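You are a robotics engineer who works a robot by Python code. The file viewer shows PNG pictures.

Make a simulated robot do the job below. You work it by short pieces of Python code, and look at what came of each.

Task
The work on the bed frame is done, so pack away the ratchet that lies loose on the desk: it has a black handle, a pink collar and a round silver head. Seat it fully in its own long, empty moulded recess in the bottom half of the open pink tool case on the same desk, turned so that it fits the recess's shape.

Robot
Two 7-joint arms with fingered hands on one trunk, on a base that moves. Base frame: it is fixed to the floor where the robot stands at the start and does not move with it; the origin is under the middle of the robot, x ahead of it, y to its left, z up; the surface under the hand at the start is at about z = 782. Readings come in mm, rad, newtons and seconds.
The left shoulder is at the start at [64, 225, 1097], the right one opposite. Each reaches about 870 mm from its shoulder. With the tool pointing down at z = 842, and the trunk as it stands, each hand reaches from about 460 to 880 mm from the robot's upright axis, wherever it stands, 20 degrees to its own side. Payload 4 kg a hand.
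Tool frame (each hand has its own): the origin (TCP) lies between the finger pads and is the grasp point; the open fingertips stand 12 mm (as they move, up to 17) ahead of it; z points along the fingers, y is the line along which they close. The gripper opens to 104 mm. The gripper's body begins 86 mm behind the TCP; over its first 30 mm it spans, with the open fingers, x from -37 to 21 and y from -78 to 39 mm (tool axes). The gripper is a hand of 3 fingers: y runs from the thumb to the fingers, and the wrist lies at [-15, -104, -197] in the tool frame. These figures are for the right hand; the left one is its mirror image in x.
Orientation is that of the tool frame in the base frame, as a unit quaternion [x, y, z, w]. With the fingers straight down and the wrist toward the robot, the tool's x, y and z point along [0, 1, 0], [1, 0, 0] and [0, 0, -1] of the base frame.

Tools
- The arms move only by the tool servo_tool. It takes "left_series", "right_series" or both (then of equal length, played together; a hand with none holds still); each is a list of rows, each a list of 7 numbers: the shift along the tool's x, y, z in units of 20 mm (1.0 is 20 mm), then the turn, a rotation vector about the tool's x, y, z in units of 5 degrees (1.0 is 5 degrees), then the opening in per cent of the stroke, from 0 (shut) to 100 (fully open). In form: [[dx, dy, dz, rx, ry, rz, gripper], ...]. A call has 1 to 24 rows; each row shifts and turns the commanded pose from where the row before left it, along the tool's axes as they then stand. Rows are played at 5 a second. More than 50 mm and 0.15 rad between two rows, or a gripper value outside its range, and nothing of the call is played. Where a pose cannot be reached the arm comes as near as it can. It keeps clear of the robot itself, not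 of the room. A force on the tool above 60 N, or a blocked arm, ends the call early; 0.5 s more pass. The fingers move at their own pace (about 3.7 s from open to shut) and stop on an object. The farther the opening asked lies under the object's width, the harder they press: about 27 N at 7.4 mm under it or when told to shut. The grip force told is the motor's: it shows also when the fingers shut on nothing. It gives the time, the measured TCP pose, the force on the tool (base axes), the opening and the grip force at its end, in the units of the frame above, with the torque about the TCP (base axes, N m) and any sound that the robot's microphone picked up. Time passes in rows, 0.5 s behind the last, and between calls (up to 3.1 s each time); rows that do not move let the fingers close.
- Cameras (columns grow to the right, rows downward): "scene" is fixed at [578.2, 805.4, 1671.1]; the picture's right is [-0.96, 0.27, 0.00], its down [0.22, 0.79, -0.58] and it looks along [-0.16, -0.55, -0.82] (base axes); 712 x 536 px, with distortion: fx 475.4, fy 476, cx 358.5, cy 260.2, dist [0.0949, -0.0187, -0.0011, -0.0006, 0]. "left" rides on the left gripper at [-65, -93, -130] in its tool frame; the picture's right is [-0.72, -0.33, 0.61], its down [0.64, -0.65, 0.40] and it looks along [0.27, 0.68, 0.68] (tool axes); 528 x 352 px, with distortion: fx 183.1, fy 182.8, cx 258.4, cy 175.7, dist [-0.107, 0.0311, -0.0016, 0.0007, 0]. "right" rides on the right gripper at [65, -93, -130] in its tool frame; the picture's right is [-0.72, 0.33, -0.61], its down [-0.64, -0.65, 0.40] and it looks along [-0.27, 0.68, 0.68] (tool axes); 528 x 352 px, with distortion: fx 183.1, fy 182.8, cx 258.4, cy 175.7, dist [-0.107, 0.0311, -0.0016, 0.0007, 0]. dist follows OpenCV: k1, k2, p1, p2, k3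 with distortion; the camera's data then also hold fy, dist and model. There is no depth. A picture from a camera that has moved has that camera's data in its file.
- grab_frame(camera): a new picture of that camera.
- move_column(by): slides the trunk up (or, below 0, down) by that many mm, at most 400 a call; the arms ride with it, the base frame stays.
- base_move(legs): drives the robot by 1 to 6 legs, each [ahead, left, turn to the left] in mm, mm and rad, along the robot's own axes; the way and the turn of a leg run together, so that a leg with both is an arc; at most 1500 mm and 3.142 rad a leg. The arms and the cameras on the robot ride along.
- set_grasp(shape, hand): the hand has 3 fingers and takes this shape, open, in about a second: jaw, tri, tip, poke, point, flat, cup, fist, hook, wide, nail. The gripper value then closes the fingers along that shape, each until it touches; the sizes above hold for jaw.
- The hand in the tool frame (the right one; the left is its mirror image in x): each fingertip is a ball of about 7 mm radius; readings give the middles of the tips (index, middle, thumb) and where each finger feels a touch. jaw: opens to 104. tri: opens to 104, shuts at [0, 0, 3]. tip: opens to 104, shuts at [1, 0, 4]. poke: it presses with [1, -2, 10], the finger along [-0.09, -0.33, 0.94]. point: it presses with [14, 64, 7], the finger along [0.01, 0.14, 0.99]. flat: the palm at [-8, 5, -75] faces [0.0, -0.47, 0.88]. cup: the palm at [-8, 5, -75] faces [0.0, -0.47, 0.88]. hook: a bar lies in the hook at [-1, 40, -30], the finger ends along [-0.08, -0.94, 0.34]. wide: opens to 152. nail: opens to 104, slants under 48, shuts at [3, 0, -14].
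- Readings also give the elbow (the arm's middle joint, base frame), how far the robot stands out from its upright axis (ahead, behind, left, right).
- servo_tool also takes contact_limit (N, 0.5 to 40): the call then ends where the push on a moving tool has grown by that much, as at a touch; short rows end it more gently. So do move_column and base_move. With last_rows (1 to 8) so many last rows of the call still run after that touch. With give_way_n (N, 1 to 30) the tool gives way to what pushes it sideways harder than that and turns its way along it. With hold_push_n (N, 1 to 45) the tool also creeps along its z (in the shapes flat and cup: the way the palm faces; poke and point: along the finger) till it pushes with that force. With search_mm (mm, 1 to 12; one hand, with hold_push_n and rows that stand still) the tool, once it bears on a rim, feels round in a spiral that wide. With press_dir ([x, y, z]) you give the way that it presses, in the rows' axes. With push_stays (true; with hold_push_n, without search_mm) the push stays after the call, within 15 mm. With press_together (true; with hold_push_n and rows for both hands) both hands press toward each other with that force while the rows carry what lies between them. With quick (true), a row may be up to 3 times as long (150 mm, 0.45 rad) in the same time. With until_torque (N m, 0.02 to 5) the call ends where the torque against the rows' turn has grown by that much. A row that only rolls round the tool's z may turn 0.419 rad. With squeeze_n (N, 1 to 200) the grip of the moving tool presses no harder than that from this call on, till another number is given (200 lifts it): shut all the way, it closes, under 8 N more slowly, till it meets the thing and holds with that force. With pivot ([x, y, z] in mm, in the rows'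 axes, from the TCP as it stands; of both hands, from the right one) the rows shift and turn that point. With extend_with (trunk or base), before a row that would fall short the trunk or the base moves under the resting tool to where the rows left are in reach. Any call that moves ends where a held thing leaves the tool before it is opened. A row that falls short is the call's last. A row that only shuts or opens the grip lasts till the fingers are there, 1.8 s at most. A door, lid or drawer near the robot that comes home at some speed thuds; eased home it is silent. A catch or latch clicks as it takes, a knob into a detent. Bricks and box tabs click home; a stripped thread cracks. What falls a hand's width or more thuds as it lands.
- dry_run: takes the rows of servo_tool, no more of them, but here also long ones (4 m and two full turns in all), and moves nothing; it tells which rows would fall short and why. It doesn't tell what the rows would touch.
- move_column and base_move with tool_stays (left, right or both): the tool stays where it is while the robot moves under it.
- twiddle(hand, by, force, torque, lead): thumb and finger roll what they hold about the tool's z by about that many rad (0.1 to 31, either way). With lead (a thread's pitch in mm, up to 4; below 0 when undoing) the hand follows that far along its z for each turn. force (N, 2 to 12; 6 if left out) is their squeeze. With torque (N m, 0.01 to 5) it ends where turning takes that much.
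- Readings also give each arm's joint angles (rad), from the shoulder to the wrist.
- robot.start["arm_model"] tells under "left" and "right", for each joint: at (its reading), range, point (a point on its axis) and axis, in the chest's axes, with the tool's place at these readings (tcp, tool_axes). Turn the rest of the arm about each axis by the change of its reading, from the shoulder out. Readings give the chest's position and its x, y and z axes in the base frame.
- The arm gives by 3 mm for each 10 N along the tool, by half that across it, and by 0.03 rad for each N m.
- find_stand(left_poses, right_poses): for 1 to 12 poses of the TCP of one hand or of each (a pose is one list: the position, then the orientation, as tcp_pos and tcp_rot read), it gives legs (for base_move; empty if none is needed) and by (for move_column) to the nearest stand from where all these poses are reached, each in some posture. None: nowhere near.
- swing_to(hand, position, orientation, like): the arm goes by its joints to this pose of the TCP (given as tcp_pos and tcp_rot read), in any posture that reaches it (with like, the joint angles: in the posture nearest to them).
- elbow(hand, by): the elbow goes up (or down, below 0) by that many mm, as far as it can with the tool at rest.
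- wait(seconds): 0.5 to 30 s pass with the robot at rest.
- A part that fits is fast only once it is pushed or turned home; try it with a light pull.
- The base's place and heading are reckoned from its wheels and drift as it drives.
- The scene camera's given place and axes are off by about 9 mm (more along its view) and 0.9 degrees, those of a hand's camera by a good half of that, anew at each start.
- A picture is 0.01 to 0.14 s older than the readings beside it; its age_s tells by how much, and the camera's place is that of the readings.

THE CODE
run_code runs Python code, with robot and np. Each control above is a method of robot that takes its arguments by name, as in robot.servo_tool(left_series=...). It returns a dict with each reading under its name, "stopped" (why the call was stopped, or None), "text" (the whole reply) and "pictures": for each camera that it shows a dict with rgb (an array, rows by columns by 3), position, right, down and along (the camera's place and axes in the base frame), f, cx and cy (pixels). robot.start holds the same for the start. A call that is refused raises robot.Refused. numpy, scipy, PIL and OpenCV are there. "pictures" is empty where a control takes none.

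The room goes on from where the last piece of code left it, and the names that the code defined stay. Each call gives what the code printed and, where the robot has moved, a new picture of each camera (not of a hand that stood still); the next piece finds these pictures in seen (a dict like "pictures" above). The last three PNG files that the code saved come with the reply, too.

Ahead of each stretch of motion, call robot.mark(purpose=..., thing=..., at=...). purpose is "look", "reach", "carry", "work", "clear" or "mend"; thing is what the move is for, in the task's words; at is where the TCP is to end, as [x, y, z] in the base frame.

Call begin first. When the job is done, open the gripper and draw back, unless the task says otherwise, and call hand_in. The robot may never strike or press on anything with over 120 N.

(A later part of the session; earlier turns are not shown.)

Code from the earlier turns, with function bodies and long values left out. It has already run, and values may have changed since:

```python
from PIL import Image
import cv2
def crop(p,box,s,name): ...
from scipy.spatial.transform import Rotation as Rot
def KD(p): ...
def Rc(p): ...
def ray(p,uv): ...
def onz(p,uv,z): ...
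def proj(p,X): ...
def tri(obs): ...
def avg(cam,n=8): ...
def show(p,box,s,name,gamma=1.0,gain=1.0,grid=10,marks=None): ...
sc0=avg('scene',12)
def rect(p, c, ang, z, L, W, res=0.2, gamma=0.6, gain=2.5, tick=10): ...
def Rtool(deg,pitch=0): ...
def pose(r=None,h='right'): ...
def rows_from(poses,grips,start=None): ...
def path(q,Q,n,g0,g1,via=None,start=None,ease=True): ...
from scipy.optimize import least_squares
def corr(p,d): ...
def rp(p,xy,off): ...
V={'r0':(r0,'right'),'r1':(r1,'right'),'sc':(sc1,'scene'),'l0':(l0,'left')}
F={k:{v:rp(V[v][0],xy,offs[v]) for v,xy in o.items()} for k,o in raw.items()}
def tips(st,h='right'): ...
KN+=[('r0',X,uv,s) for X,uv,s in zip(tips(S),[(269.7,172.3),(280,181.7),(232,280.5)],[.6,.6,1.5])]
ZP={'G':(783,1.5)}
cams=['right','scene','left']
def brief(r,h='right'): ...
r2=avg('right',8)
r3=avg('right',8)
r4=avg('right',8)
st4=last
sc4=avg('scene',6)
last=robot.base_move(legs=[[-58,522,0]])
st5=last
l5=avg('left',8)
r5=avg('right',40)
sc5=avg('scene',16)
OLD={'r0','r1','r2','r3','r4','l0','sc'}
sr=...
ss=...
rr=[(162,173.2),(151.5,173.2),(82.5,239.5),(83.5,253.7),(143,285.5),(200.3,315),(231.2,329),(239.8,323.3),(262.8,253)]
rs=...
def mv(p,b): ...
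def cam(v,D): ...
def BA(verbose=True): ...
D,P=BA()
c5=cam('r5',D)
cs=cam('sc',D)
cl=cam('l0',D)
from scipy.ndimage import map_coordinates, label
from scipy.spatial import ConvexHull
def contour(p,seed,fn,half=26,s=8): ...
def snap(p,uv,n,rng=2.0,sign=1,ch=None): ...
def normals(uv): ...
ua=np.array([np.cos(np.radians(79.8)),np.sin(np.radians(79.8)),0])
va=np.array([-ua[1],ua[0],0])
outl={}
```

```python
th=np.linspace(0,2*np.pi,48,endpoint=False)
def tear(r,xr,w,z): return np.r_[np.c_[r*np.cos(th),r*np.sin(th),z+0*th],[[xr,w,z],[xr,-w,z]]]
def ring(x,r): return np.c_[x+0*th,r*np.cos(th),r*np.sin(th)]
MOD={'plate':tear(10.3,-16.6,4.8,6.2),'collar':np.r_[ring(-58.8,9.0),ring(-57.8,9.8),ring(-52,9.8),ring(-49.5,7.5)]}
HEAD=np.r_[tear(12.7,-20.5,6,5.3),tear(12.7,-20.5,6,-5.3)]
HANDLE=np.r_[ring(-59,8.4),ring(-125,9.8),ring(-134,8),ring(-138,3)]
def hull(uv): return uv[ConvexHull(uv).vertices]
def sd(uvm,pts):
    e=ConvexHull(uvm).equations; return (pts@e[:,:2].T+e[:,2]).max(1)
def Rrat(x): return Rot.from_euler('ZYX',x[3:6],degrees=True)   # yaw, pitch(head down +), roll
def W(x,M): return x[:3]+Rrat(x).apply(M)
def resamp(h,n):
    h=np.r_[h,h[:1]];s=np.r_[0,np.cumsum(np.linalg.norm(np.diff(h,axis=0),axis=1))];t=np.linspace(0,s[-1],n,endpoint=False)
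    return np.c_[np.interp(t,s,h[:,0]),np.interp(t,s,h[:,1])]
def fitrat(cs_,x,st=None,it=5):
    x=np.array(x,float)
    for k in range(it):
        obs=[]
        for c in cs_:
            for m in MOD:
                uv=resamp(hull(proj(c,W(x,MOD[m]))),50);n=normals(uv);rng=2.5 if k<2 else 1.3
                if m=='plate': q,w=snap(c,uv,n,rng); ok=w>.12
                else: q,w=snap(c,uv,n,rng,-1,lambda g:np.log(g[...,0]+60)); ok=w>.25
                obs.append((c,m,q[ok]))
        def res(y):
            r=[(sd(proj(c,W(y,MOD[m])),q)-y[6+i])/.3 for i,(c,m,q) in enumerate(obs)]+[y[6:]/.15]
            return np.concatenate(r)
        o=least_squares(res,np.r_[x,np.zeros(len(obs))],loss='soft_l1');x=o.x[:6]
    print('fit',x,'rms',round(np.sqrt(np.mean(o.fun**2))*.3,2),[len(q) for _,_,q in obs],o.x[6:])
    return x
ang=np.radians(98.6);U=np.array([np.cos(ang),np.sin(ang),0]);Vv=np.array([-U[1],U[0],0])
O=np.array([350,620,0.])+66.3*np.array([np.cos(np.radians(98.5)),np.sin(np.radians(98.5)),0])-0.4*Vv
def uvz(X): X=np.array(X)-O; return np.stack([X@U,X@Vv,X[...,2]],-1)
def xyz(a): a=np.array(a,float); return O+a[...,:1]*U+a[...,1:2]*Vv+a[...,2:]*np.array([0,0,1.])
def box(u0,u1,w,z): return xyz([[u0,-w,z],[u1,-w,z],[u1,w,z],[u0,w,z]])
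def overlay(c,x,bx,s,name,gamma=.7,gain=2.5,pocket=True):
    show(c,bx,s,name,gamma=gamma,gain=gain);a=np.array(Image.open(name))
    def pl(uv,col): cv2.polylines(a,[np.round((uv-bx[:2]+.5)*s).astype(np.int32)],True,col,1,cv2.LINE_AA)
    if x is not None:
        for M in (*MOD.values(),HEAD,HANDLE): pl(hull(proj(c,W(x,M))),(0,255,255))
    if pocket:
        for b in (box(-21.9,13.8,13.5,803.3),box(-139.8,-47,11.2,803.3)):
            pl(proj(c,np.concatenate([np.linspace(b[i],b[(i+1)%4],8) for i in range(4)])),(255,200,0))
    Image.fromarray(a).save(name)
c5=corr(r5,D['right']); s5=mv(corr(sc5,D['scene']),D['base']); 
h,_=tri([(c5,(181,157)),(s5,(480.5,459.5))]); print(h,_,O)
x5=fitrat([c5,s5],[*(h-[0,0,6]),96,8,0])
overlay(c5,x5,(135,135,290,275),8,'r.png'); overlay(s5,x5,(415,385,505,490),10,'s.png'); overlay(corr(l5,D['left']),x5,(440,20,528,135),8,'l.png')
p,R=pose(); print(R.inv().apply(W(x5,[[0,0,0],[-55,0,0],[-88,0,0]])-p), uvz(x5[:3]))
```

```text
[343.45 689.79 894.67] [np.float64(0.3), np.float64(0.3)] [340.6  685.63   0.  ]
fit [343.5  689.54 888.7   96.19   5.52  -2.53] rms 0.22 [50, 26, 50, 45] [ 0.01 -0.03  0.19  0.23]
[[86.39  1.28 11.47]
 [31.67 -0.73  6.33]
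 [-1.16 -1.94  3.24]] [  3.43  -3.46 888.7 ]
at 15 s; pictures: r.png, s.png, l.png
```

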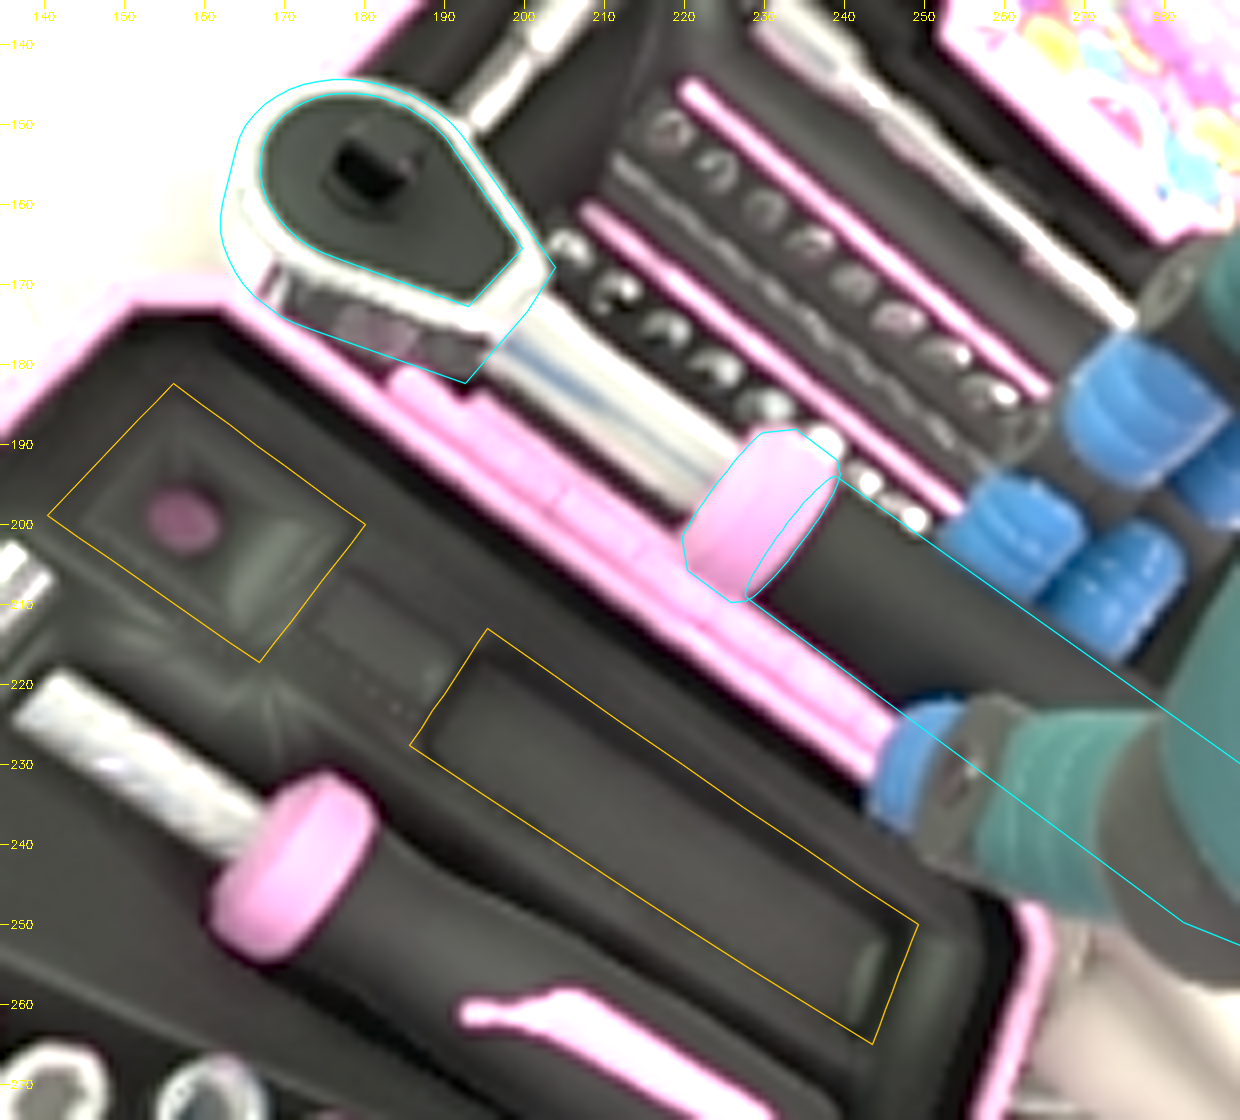

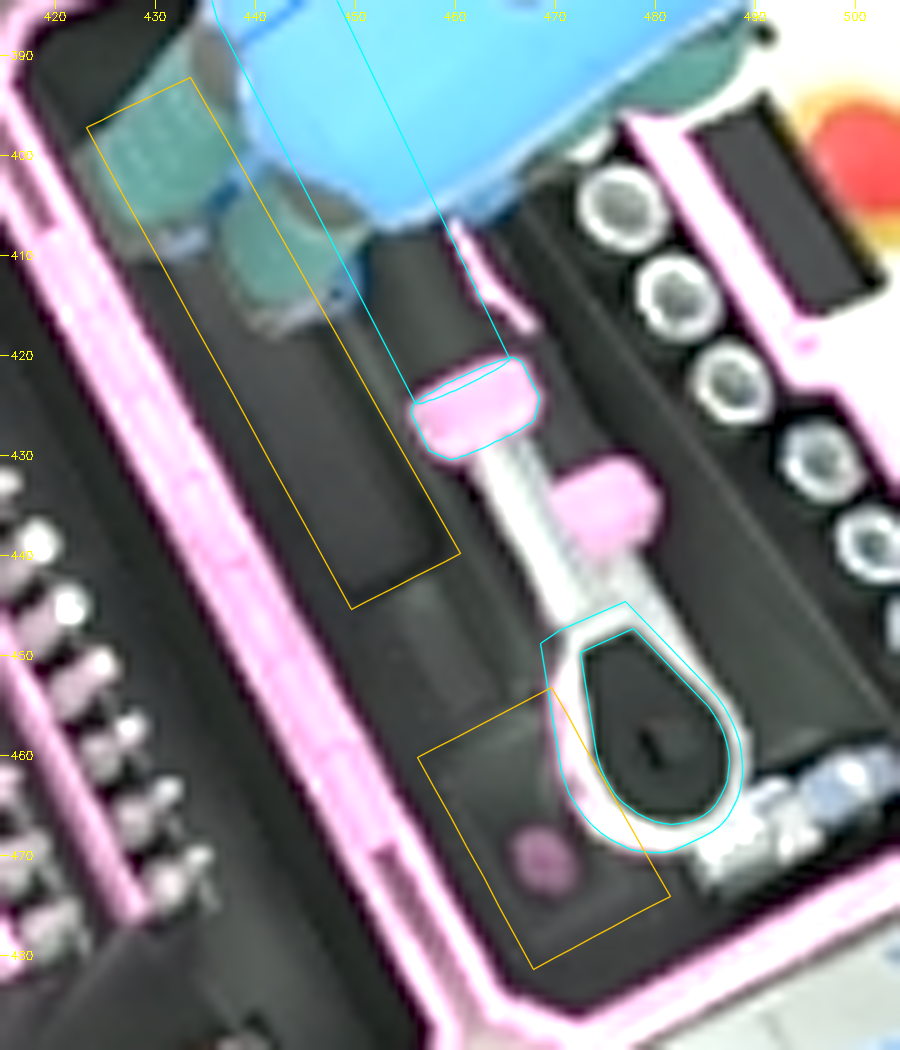

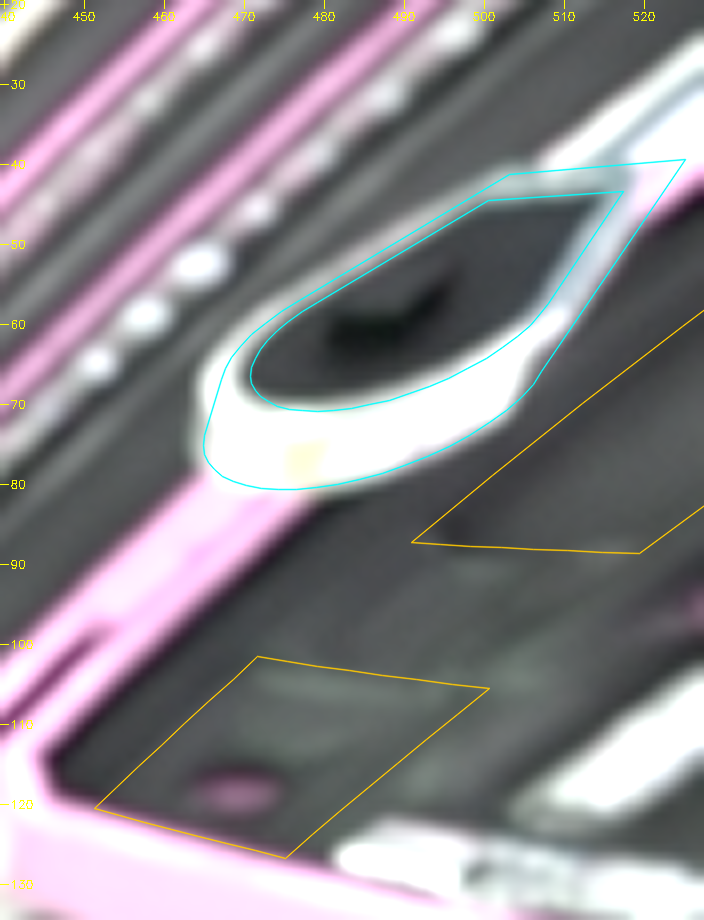

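```python
def goal(x,uvz_,pitch,yaw=98.6,roll=0):
    p,R=pose(); dR=Rrat([0,0,0,yaw,pitch,roll])*Rrat(x).inv()
    return xyz(uvz_)+dR.apply(p-x[:3]), dR*R
def look(xprev,stprev,n=12):
    r=avg('right',n); s=avg('scene',n); c=corr(r,D['right']); s_=mv(corr(s,D['scene']),D['base'])
    p0,R0=pose(stprev);p,R=pose();dR=R*R0.inv()
    x=np.r_[p+dR.apply(xprev[:3]-p0),(dR*Rrat(xprev)).as_euler('ZYX',degrees=True)]
    print('pred',uvz(x[:3]),x[3:])
    x=fitrat([c,s_],x,it=6); print('head',uvz(x[:3]),'tail',uvz(W(x,[[-130,0,0]])),'tips',uvz(tips(last)))
    overlay(c,x,(135,120,300,270),7,'r.png',gain=4,gamma=.8); overlay(s_,x,(410,385,505,495),9,'s.png',gain=3.5,gamma=.8)
    return x,r,s
q,Q=goal(x5,[-1,0,816],10); print(q,Q.as_quat())
last=robot.servo_tool(right_series=path(q,Q,9,0,0)); brief(last)
st6=last; x6,r6,sc6=look(x5,st5)
```

```text
[355.51 600.72 834.32] [ 0.64  0.77 -0.04  0.01]
stopped: None
clock: 17.3
right_tcp_pos: [354.8, 601.0, 834.3]
right_tcp_rot: [0.641, 0.766, -0.042, 0.015]
right_contact_force: [-0.4, -0.4, -1.1]
right_torque: [0.01, -0.03, -0.03]
right_finger_gap: 13.5
right_gripper_force: 22.3
right_shape: jaw
right_fingertips: [[6.3, 12.3, 4.5], [-11.0, 14.6, 3.1], [-2.2, -16.0, 2.6]]
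right_touch: [[5.7, 7.6, 5.4], [-11.9, 9.9, 4.0], [-1.7, -10.5, 3.2]]
right_joint angles: [1.393, 0.475, -1.415, 2.131, 0.798, -1.667, 1.728]
right_elbow: [345.4, 274.6, 1068.9]
right joints allow a turn about the tool's z of: [1.396, -4.363]
robot x, y, heading: [-62.1, 529.8, 0.007]
stands out: [476.0, 318.0, 601.0, 326.0]
pred [ -0.57   0.31 816.18] [98.37  9.86 -0.24]
fit [333.5  682.53 814.15 102.63  10.52  28.8 ] rms 0.42 [32, 38, 14, 44] [-0.01  0.25 -0.05  0.18]
head [ -2.01   7.48 814.15] tail [[-129.51   -1.5   837.88]] tips [[-79.56 -13.3  828.78]
 [-96.64 -16.15 831.4 ]
 [-88.61  14.64 832.6 ]]
at 17 s; pictures: scene, right, r.png, s.png
```

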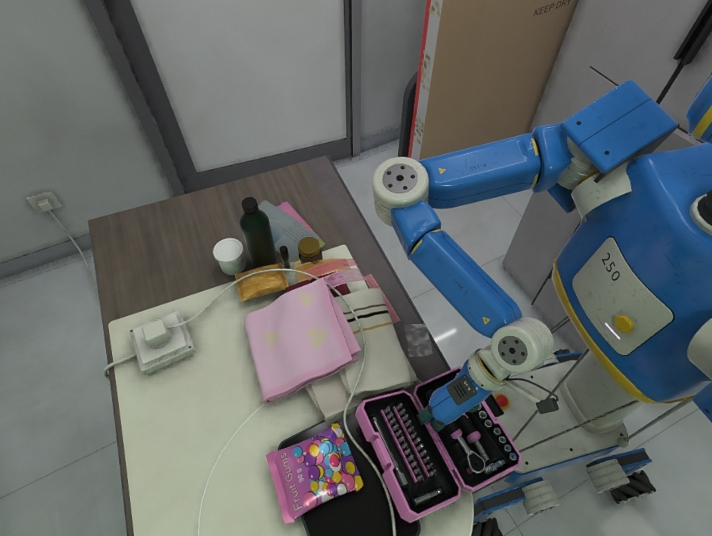

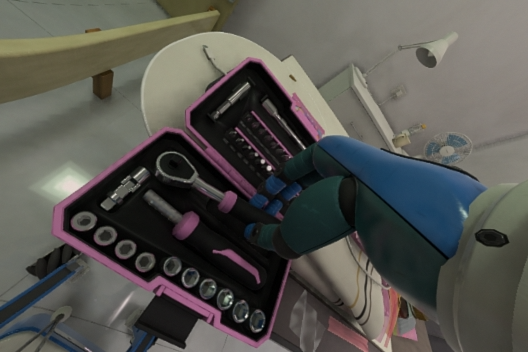

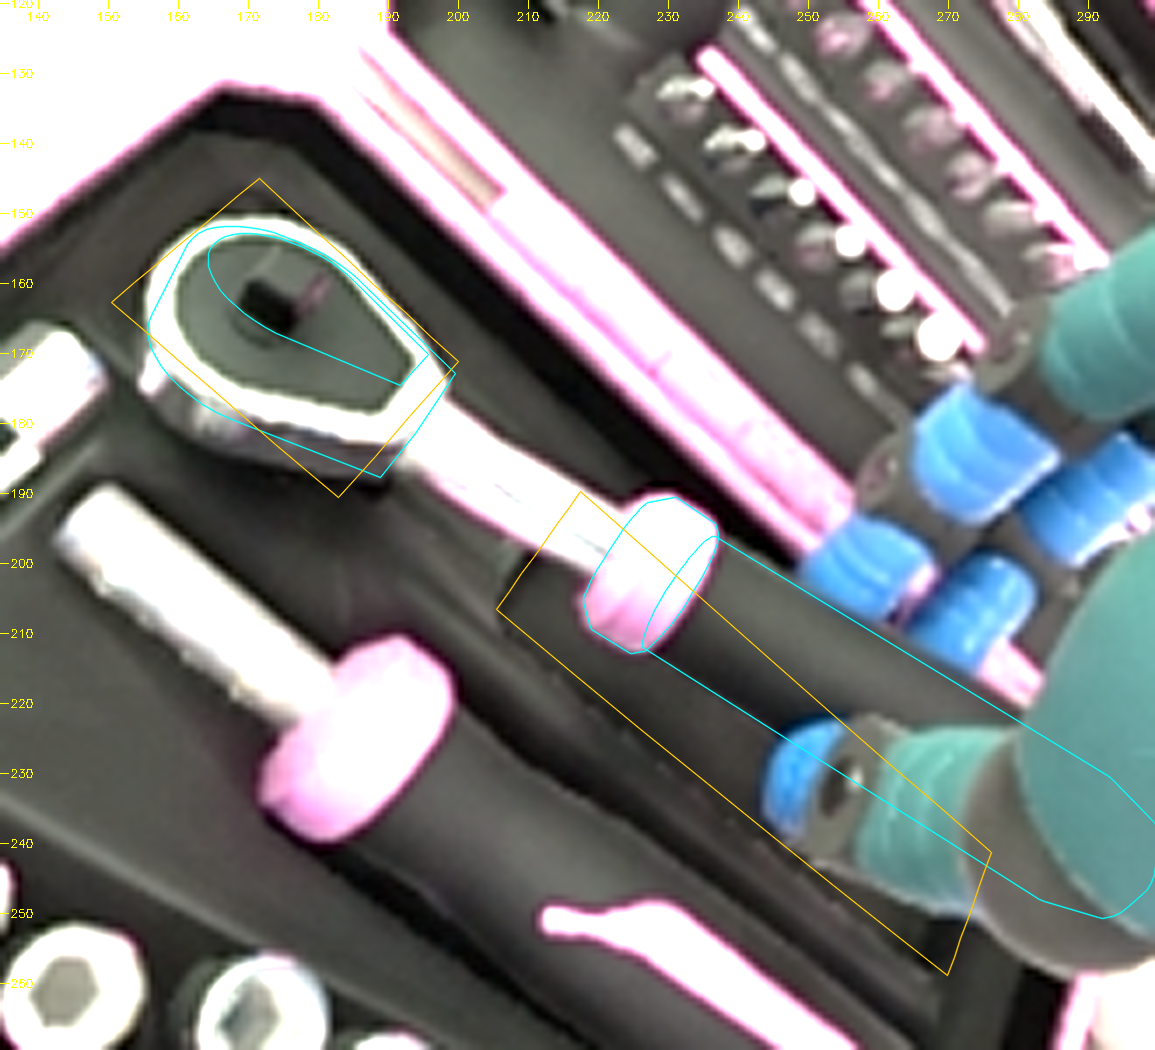

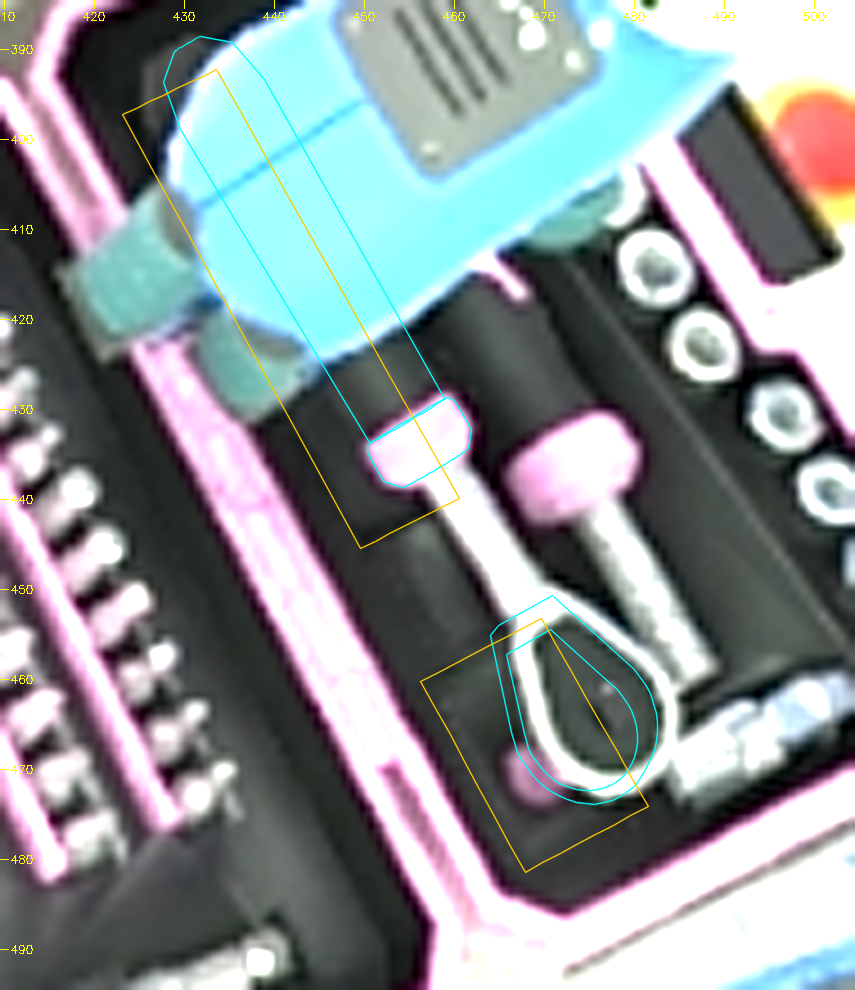

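```python
c6=corr(r6,D['right']); s6=mv(corr(sc6,D['scene']),D['base'])
h,_=tri([(c6,(173,164)),(s6,(476,463.5))]); print(h,_)
x6=fitrat([c6,s6],[*(h-[0,0,6]),103,10,0])
print('head',uvz(x6[:3]),'tail',uvz(W(x6,[[-130,0,0]])))
overlay(c6,x6,(135,120,300,270),7,'r.png',gain=4,gamma=.8); overlay(s6,x6,(410,385,505,495),9,'s.png',gain=3.5,gamma=.8)
def inhand(x,st):
    p,R=pose(st); print(R.inv().apply(W(x,[[0,0,0],[-88,0,0]])-p).ravel(), (Rot.from_euler('X',180,degrees=True)*R.inv()*Rrat(x)).as_euler('ZYX',degrees=True))
inhand(x5,st5);inhand(x6,st6)
print(st6['pictures'].keys())
for st,x in ((st5,x5),(st6,x6)):
    if 'right' in st['pictures']:
        y=fitrat([corr(st['pictures']['right'],D['right']),mv(corr(st['pictures']['scene'],D['scene']),D['base'])],x); inhand(y,st)
y=fitrat([corr(seen['right'],D['right']),mv(corr(seen['scene'],D['scene']),D['base'])],x6); inhand(y,st6)
c4=corr(r4,D['right']);s4=corr(sc4,D['scene']);h,_=tri([(c4,(185,152.5)),(s4,(348.5,216))])
x4=fitrat([c4,s4],[*(h-[0,0,6]),94,3,0]);inhand(x4,st4)
for k in P:
    if k.startswith(('rim','sock','inl')): print(k,proj(c6,P[k])[0])
show(c6,(40,120,300,352),5,'r2.png',gamma=.7,gain=1.3,marks=proj(c6,[P[k] for k in P if k.startswith(('rim','sock','inl'))]))
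```

```text
[331.55 682.95 820.47] [np.float64(0.6), np.float64(0.6)]
fit [330.85 682.26 815.75 105.39   9.     2.31] rms 0.21 [50, 39, 50, 44] [0.13 0.11 0.2  0.22]
head [ -1.87  10.13 815.75] tail [[-129.37   -5.05  836.09]]
[86.39  1.28 11.47 -1.16 -1.94  3.24] [-2.11  5.37 -2.7 ]
[85.4  -8.54 12.42 -1.96 -1.09  5.  ] [ 4.88  4.84 -0.68]
dict_keys([])
fit [330.88 682.28 815.73 105.36   9.01   2.09] rms 0.21 [50, 39, 50, 44] [0.11 0.11 0.19 0.21]
[85.42 -8.52 12.44 -1.95 -1.11  5.02] [ 4.85  4.84 -0.9 ]
fit [416.79 157.27 888.03  91.45   6.55  -3.07] rms 0.21 [50, 17, 50, 22] [ 0.1   0.4   0.04 -0.42]
[88.36 10.19 11.69  1.44  0.4   2.03] [-6.43  6.3  -3.14]
sock1 [258.31 319.65]
sock2 [241.68 310.09]
sock3 [226.18 297.87]
sock4 [209.07 287.14]
sock5 [191.4 276.2]
sock6 [173.17 264.85]
sock7 [146.33 260.37]
sock8 [126.64 247.61]
sock9 [106.33 233.99]
sock10 [ 85.01 219.39]
rim0 [180.79 133.16]
rim1 [167.51 131.08]
rim2 [ 66.08 206.74]
rim3 [ 65.29 227.38]
rim4 [149.06 279.08]
rim5 [221.89 321.17]
rim6 [257.18 339.15]
rim7 [266.99 331.9 ]
rim8 [292.67 246.25]
inl1 [214.47 250.22]
inl2 [260.13 281.41]
at 17 s; pictures: r.png, s.png, r2.png
```

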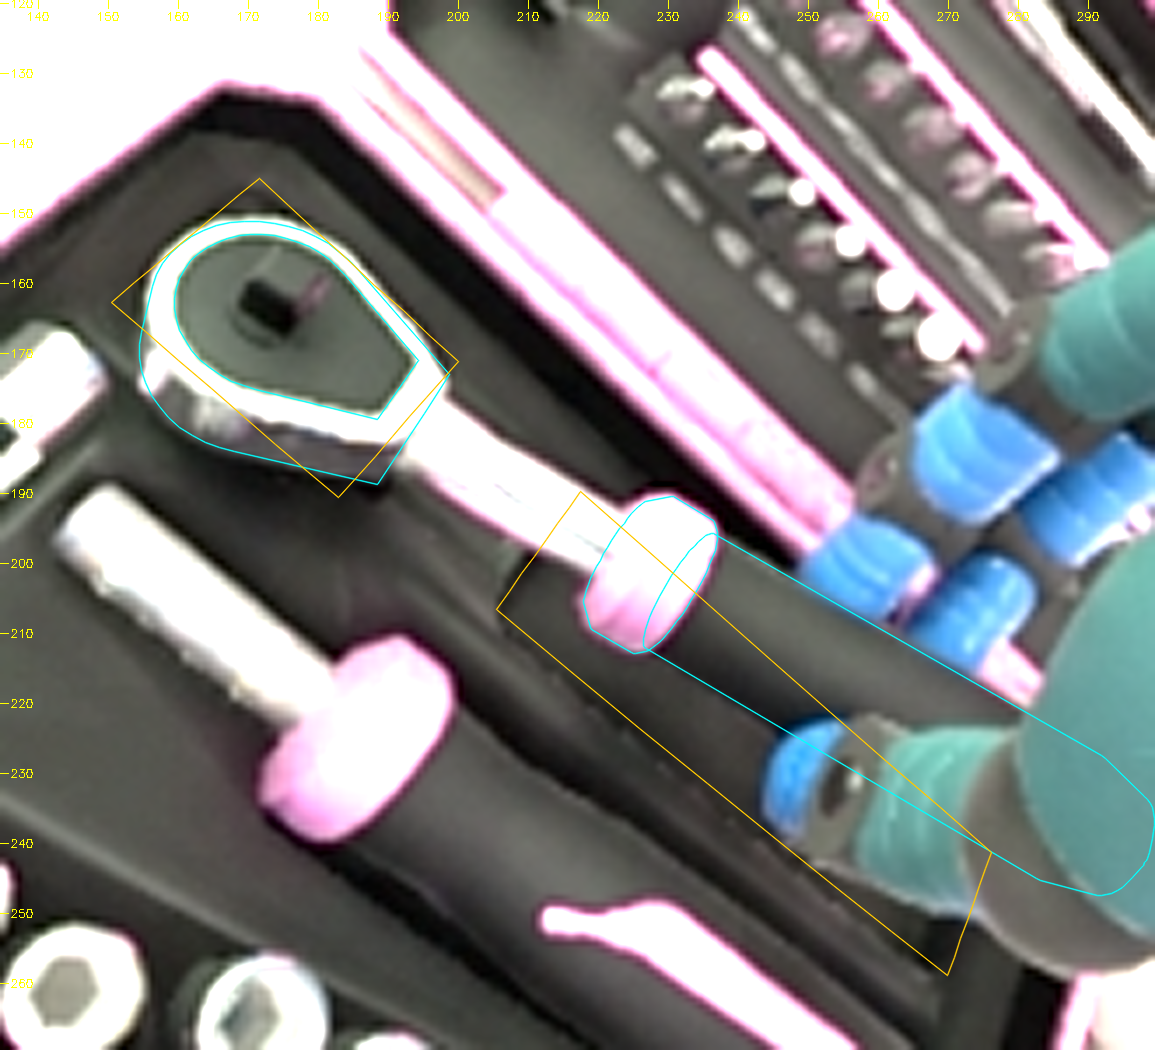

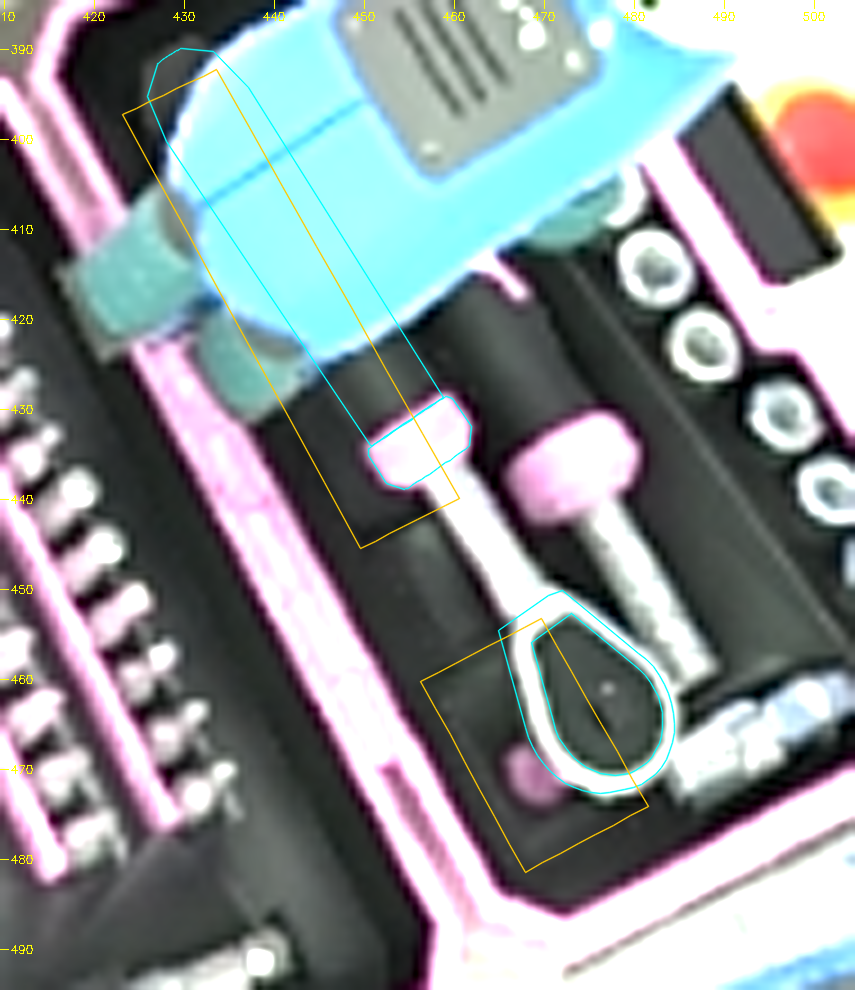

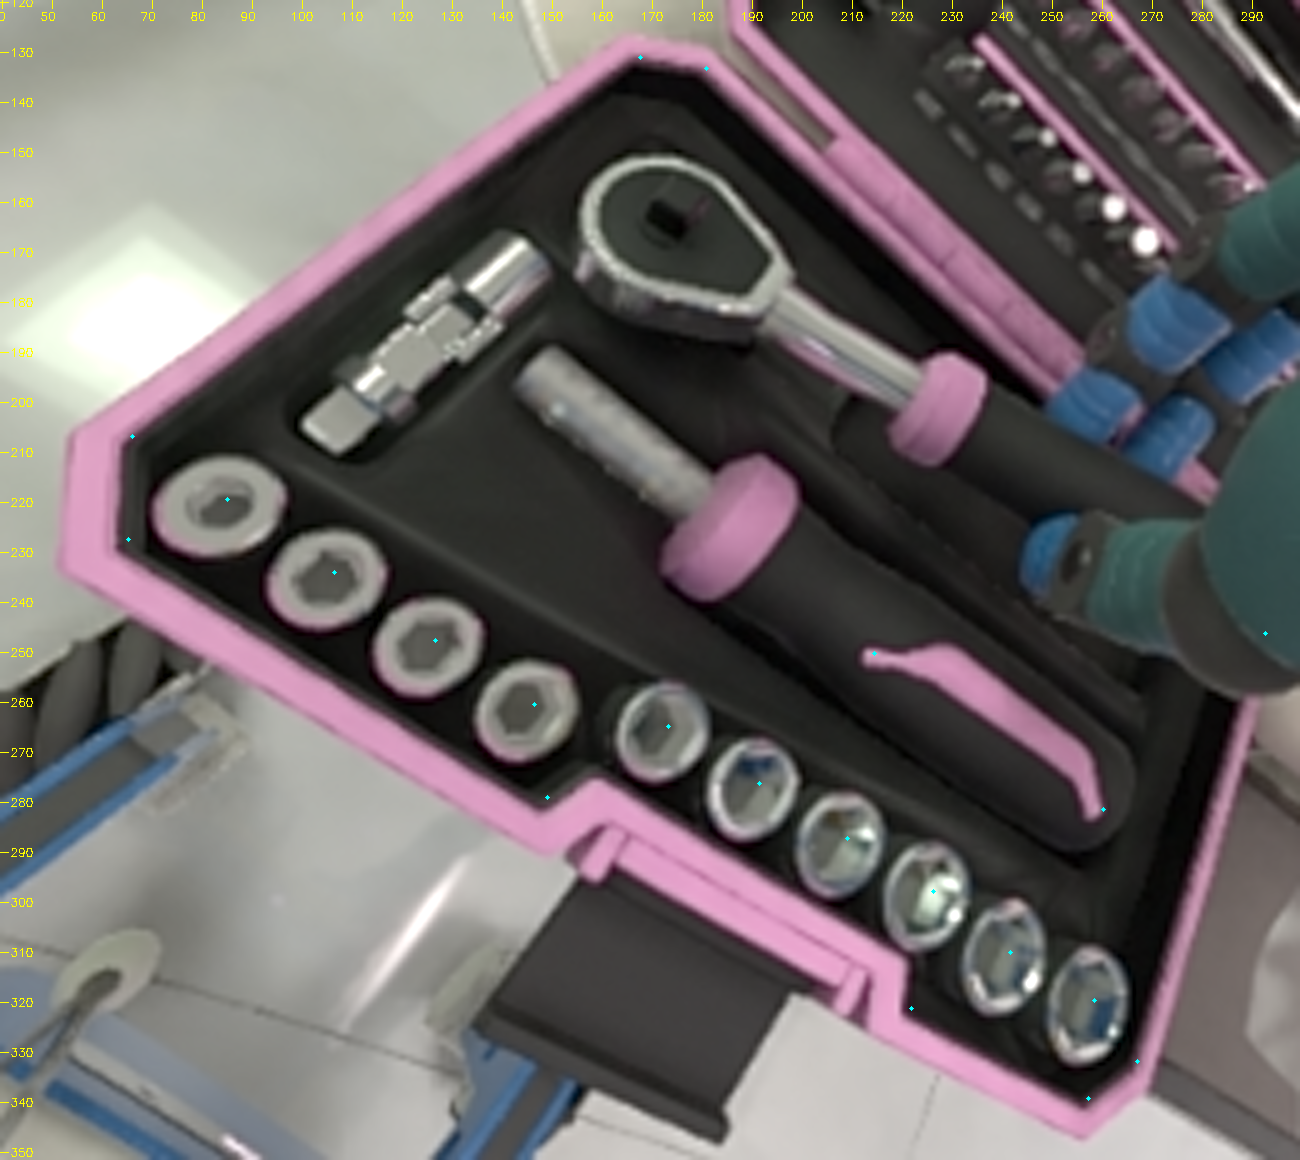

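```python
V['r6']=(r6,'right')
for i,uv in enumerate([(257,320.6),(240.2,311),(224.8,298.8),(207.6,288.3),(190,277.4),(172,265.9),(144.8,261.6),(125.2,248.8),(104.8,235.3),(83.4,220.8)]): F[f'sock{i+1}']['r6']=uv
for i,uv in enumerate([(179.8,134.3),(166.2,131.8),(63.7,207.5),(62.7,229.5),(148.2,281.7),(220.4,322.6),(256.6,341),(266.3,333.5)]): F[f'rim{i}']['r6']=uv
F['inl1']['r6']=(213.5,251);F['inl2']['r6']=(258.3,282)
Dold,Pold=D,P
D,P=BA(False); print(D)
for k in P:
    if k.startswith(('rim','well','inl','sock1')): print(k,uvz(P[k]),{v:np.round(proj(cam(v,D),P[k])[0]-uv,1).tolist() for v,uv in F[k].items()})
c6=corr(r6,D['right']); s6=mv(corr(sc6,D['scene']),D['base']); x6=fitrat([c6,s6],x6); print(uvz(x6[:3])); inhand(x6,st6)
ctr=xyz([-60,0,0])[:2]
Image.fromarray(np.vstack([rect(cam(v,D),ctr,ang,802,180,44,res=.125,gamma=1.1,gain=g) for v,g in (('r5',7),('sc',5.5),('r6',8))])).save('rect.png')
```

```text
{'right': array([-0.27, -6.88,  2.19, -0.49, -0.79,  0.38]), 'scene': array([-4.43, -4.2 , -6.71,  0.1 ,  0.31,  0.18]), 'left': array([ 2.48,  3.1 ,  3.81,  0.09,  0.22, -0.28]), 'base': array([-7.66,  2.87,  0.26])}
sock1 [-143.03   69.99  814.04] {'sc': [-0.1, 0.3], 'l0': [0.1, 0.2], 'r5': [-0.2, 0.3], 'r6': [0.3, -0.1]}
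sock10 [ 11.51  75.79 813.96] {'r5': [-0.2, 0.1], 'sc': [-0.2, -0.1], 'r6': [0.0, -0.1]}
rim0 [ 14.68 -20.7  814.8 ] {'r5': [0.1, 0.2], 'sc': [0.1, -0.2], 'l5': [-0.2, 1.1], 'r6': [0.1, -0.5]}
rim1 [ 23.09 -12.06 815.26] {'r5': [-0.2, 0.4], 'sc': [-0.0, -0.1], 'l5': [-0.6, 1.6], 'r6': [0.2, -0.1]}
rim2 [ 23.7   75.88 815.27] {'r5': [0.0, -0.0], 'sc': [0.4, 0.4], 'r6': [0.2, 0.2]}
rim3 [ 14.79  84.56 815.16] {'r5': [-0.4, 0.5], 'sc': [-0.1, 0.0], 'r6': [0.2, -0.2]}
rim4 [-42.79  83.96 815.08] {'r5': [0.1, 0.5], 'sc': [-0.0, -0.3], 'r6': [-0.2, -0.7]}
rim5 [-108.02   83.85  814.77] {'r5': [-0.2, 0.1], 'sc': [0.3, -0.1], 'r6': [0.3, -0.2]}
rim6 [-148.67   83.43  815.17] {'r5': [-0.2, 0.2], 'sc': [0.1, -0.5], 'r6': [-0.0, -0.5]}
rim7 [-157.06   75.18  815.1 ] {'r5': [-0.1, 0.3], 'sc': [0.1, -0.1], 'r6': [0.1, -0.4]}
rim8 [-156.75  -13.21  814.96] {'r5': [0.7, 0.3], 'sc': [0.0, 0.4]}
well [ -0.5    1.46 795.92] {'r5': [0.0, -0.1], 'sc': [0.0, -0.2], 'l5': [-0.3, 0.8]}
inl1 [-73.62  42.01 812.66] {'r5': [0.0, 0.3], 'sc': [-0.0, 0.2], 'l0': [-0.5, -0.2], 'r6': [0.1, 0.0]}
inl2 [-130.22   41.15  812.65] {'r5': [-0.5, 0.2], 'sc': [-0.1, 0.2], 'l0': [0.0, -0.2], 'r6': [0.5, 0.1]}
fit [329.79 681.84 817.76 105.69   8.53   1.88] rms 0.24 [50, 38, 50, 44] [-0.09 -0.02  0.18  0.17]
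[ -2.13  11.25 817.76]
[85.03 -9.75 10.49 -2.36 -1.8   3.76] [ 5.2   4.38 -1.13]
at 17 s; pictures: rect.png
```

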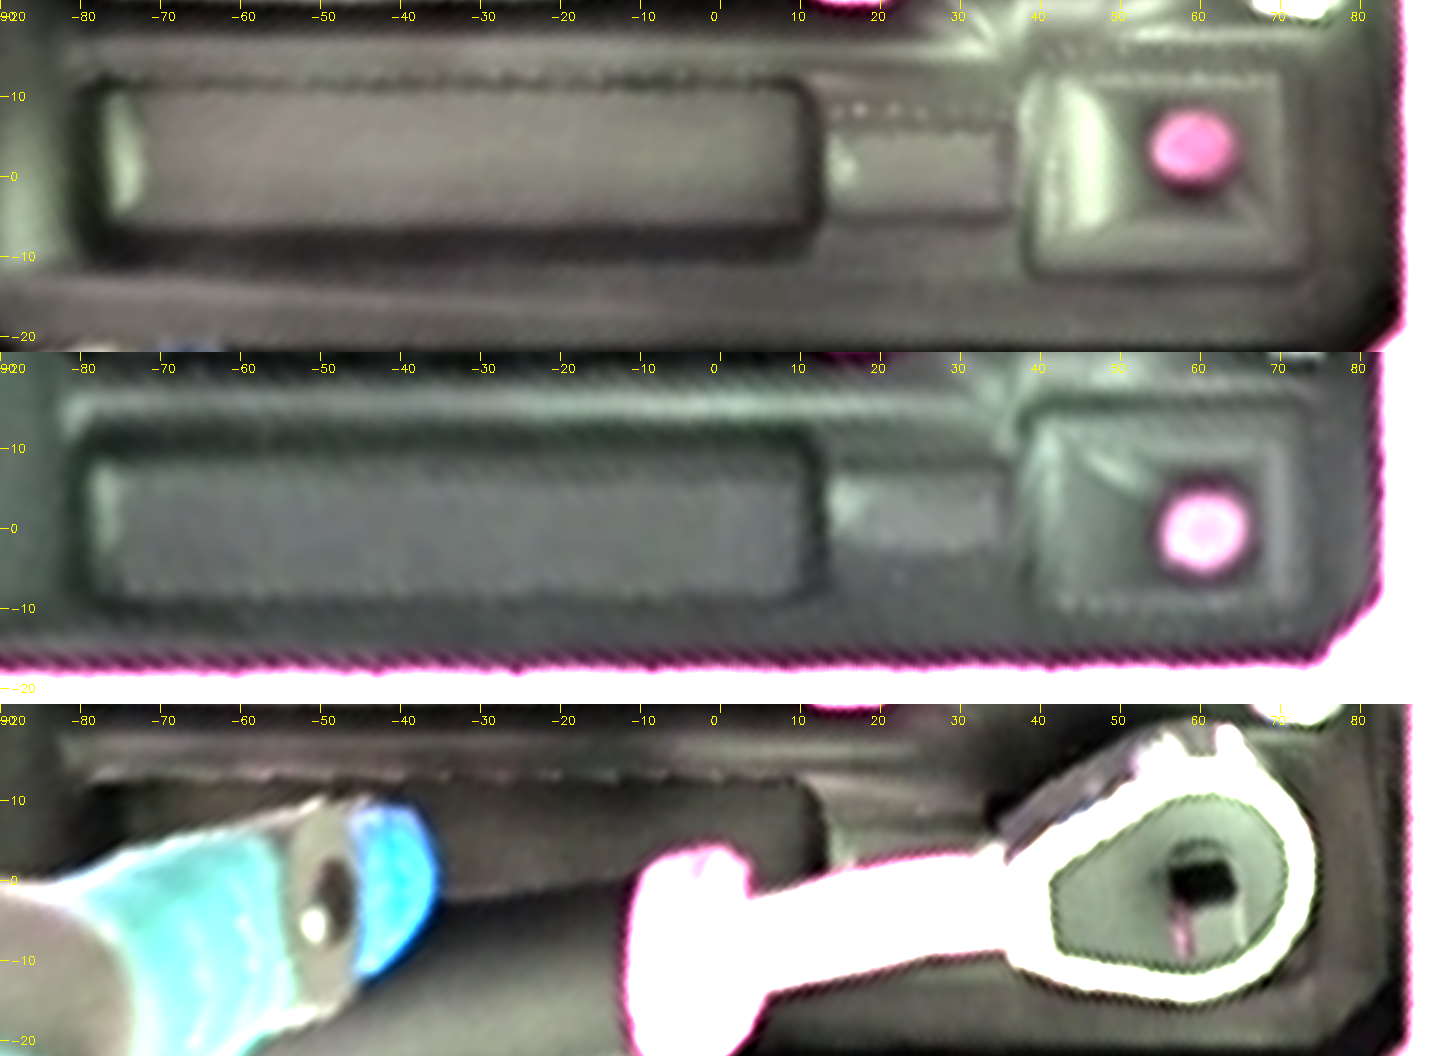

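```python
O=xyz([-0.4,1.6,0]); ang=np.radians(98.8);U=np.array([np.cos(ang),np.sin(ang),0]);Vv=np.array([-U[1],U[0],0])
def score(cs_,x):
    s=0
    for c in cs_:
        uv=resamp(hull(proj(c,W(x,MOD['plate']))),40);n=normals(uv);g=np.log(np.array(c['rgb'],float).mean(2)+25)
        a=uv+n;b=uv-n; s+=np.mean(map_coordinates(g,a.T[::-1],order=1)-map_coordinates(g,b.T[::-1],order=1))
    return s
def look(xprev,stprev=None,n=12):
    r=avg('right',n); s=avg('scene',n); c=corr(r,D['right']); s_=mv(corr(s,D['scene']),D['base']); x=xprev
    if stprev is not None:
        p0,R0=pose(stprev);p,R=pose();dR=R*R0.inv()
        x=np.r_[p+dR.apply(xprev[:3]-p0),(dR*Rrat(xprev)).as_euler('ZYX',degrees=True)]
    print('pred',uvz(x[:3]),x[3:])
    g=W(x,[-88,0,0]);cand=[]
    for dy in np.arange(-8,8.1,1):
        for dp in np.arange(-6,6.1,1):
            y=x+[0,0,0,dy,dp,0];y[:3]=g+Rrat(y).apply([88,0,0]);cand.append((score([c,s_],y),y))
    x=max(cand,key=lambda t:t[0])[1]
    x=fitrat([c,s_],x,it=5); print('head',uvz(x[:3]),'tail',uvz(W(x,[[-130,0,0]])),'tips',uvz(tips(last))); inhand(x,last)
    overlay(c,x,(135,120,300,270),7,'r.png',gain=4,gamma=.8); overlay(s_,x,(410,385,505,495),9,'s.png',gain=3.5,gamma=.8)
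    return x,r,s
q,Q=goal(x6,[-0.5,0,812],10,98.8); print(q,pose()[0])
last=robot.servo_tool(right_series=path(q,Q,5,0,0)); brief(last)
st7=last; x7,r7,sc7=look(x6,st6)
```

```text
[354.08 601.68 830.77] [354.8 601.  834.3]
stopped: None
clock: 18.8
right_tcp_pos: [354.3, 602.7, 830.7]
right_tcp_rot: [0.685, 0.727, -0.041, 0.032]
right_contact_force: [0.8, -0.3, -1.6]
right_torque: [0.01, 0.0, 0.0]
right_finger_gap: 13.2
right_gripper_force: 21.6
right_shape: jaw
right_fingertips: [[6.3, 12.3, 4.5], [-11.7, 14.3, 2.8], [0.2, -16.0, 2.4]]
right_touch: [[5.7, 8.8, 4.8], [-11.3, 9.5, 4.0], [-0.1, -12.3, 3.9]]
right_joint angles: [1.407, 0.412, -1.436, 2.096, 0.799, -1.765, 1.845]
right_elbow: [344.4, 293.4, 1067.7]
right joints allow a turn about the tool's z of: [1.222, -4.538]
robot x, y, heading: [-62.1, 529.8, 0.007]
stands out: [479.0, 318.0, 601.0, 307.0]
pred [  0.42  -0.36 811.69] [98.79 10.17  0.33]
fit [347.51 687.41 813.    93.37  10.59  -1.57] rms 0.29 [50, 40, 50, 43] [-0.19  0.01  0.2   0.32]
head [  1.09  -8.7  813.  ] tail [[-126.12    3.39  836.89]] tips [[-79.04 -15.17 825.38]
 [-96.88 -15.54 828.89]
 [-82.18  13.51 828.54]]
[86.33 -1.53  8.91 -1.37 -1.78  1.71] [-0.16  4.69 -2.48]
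at 19 s; pictures: scene, right, r.png, s.png
```

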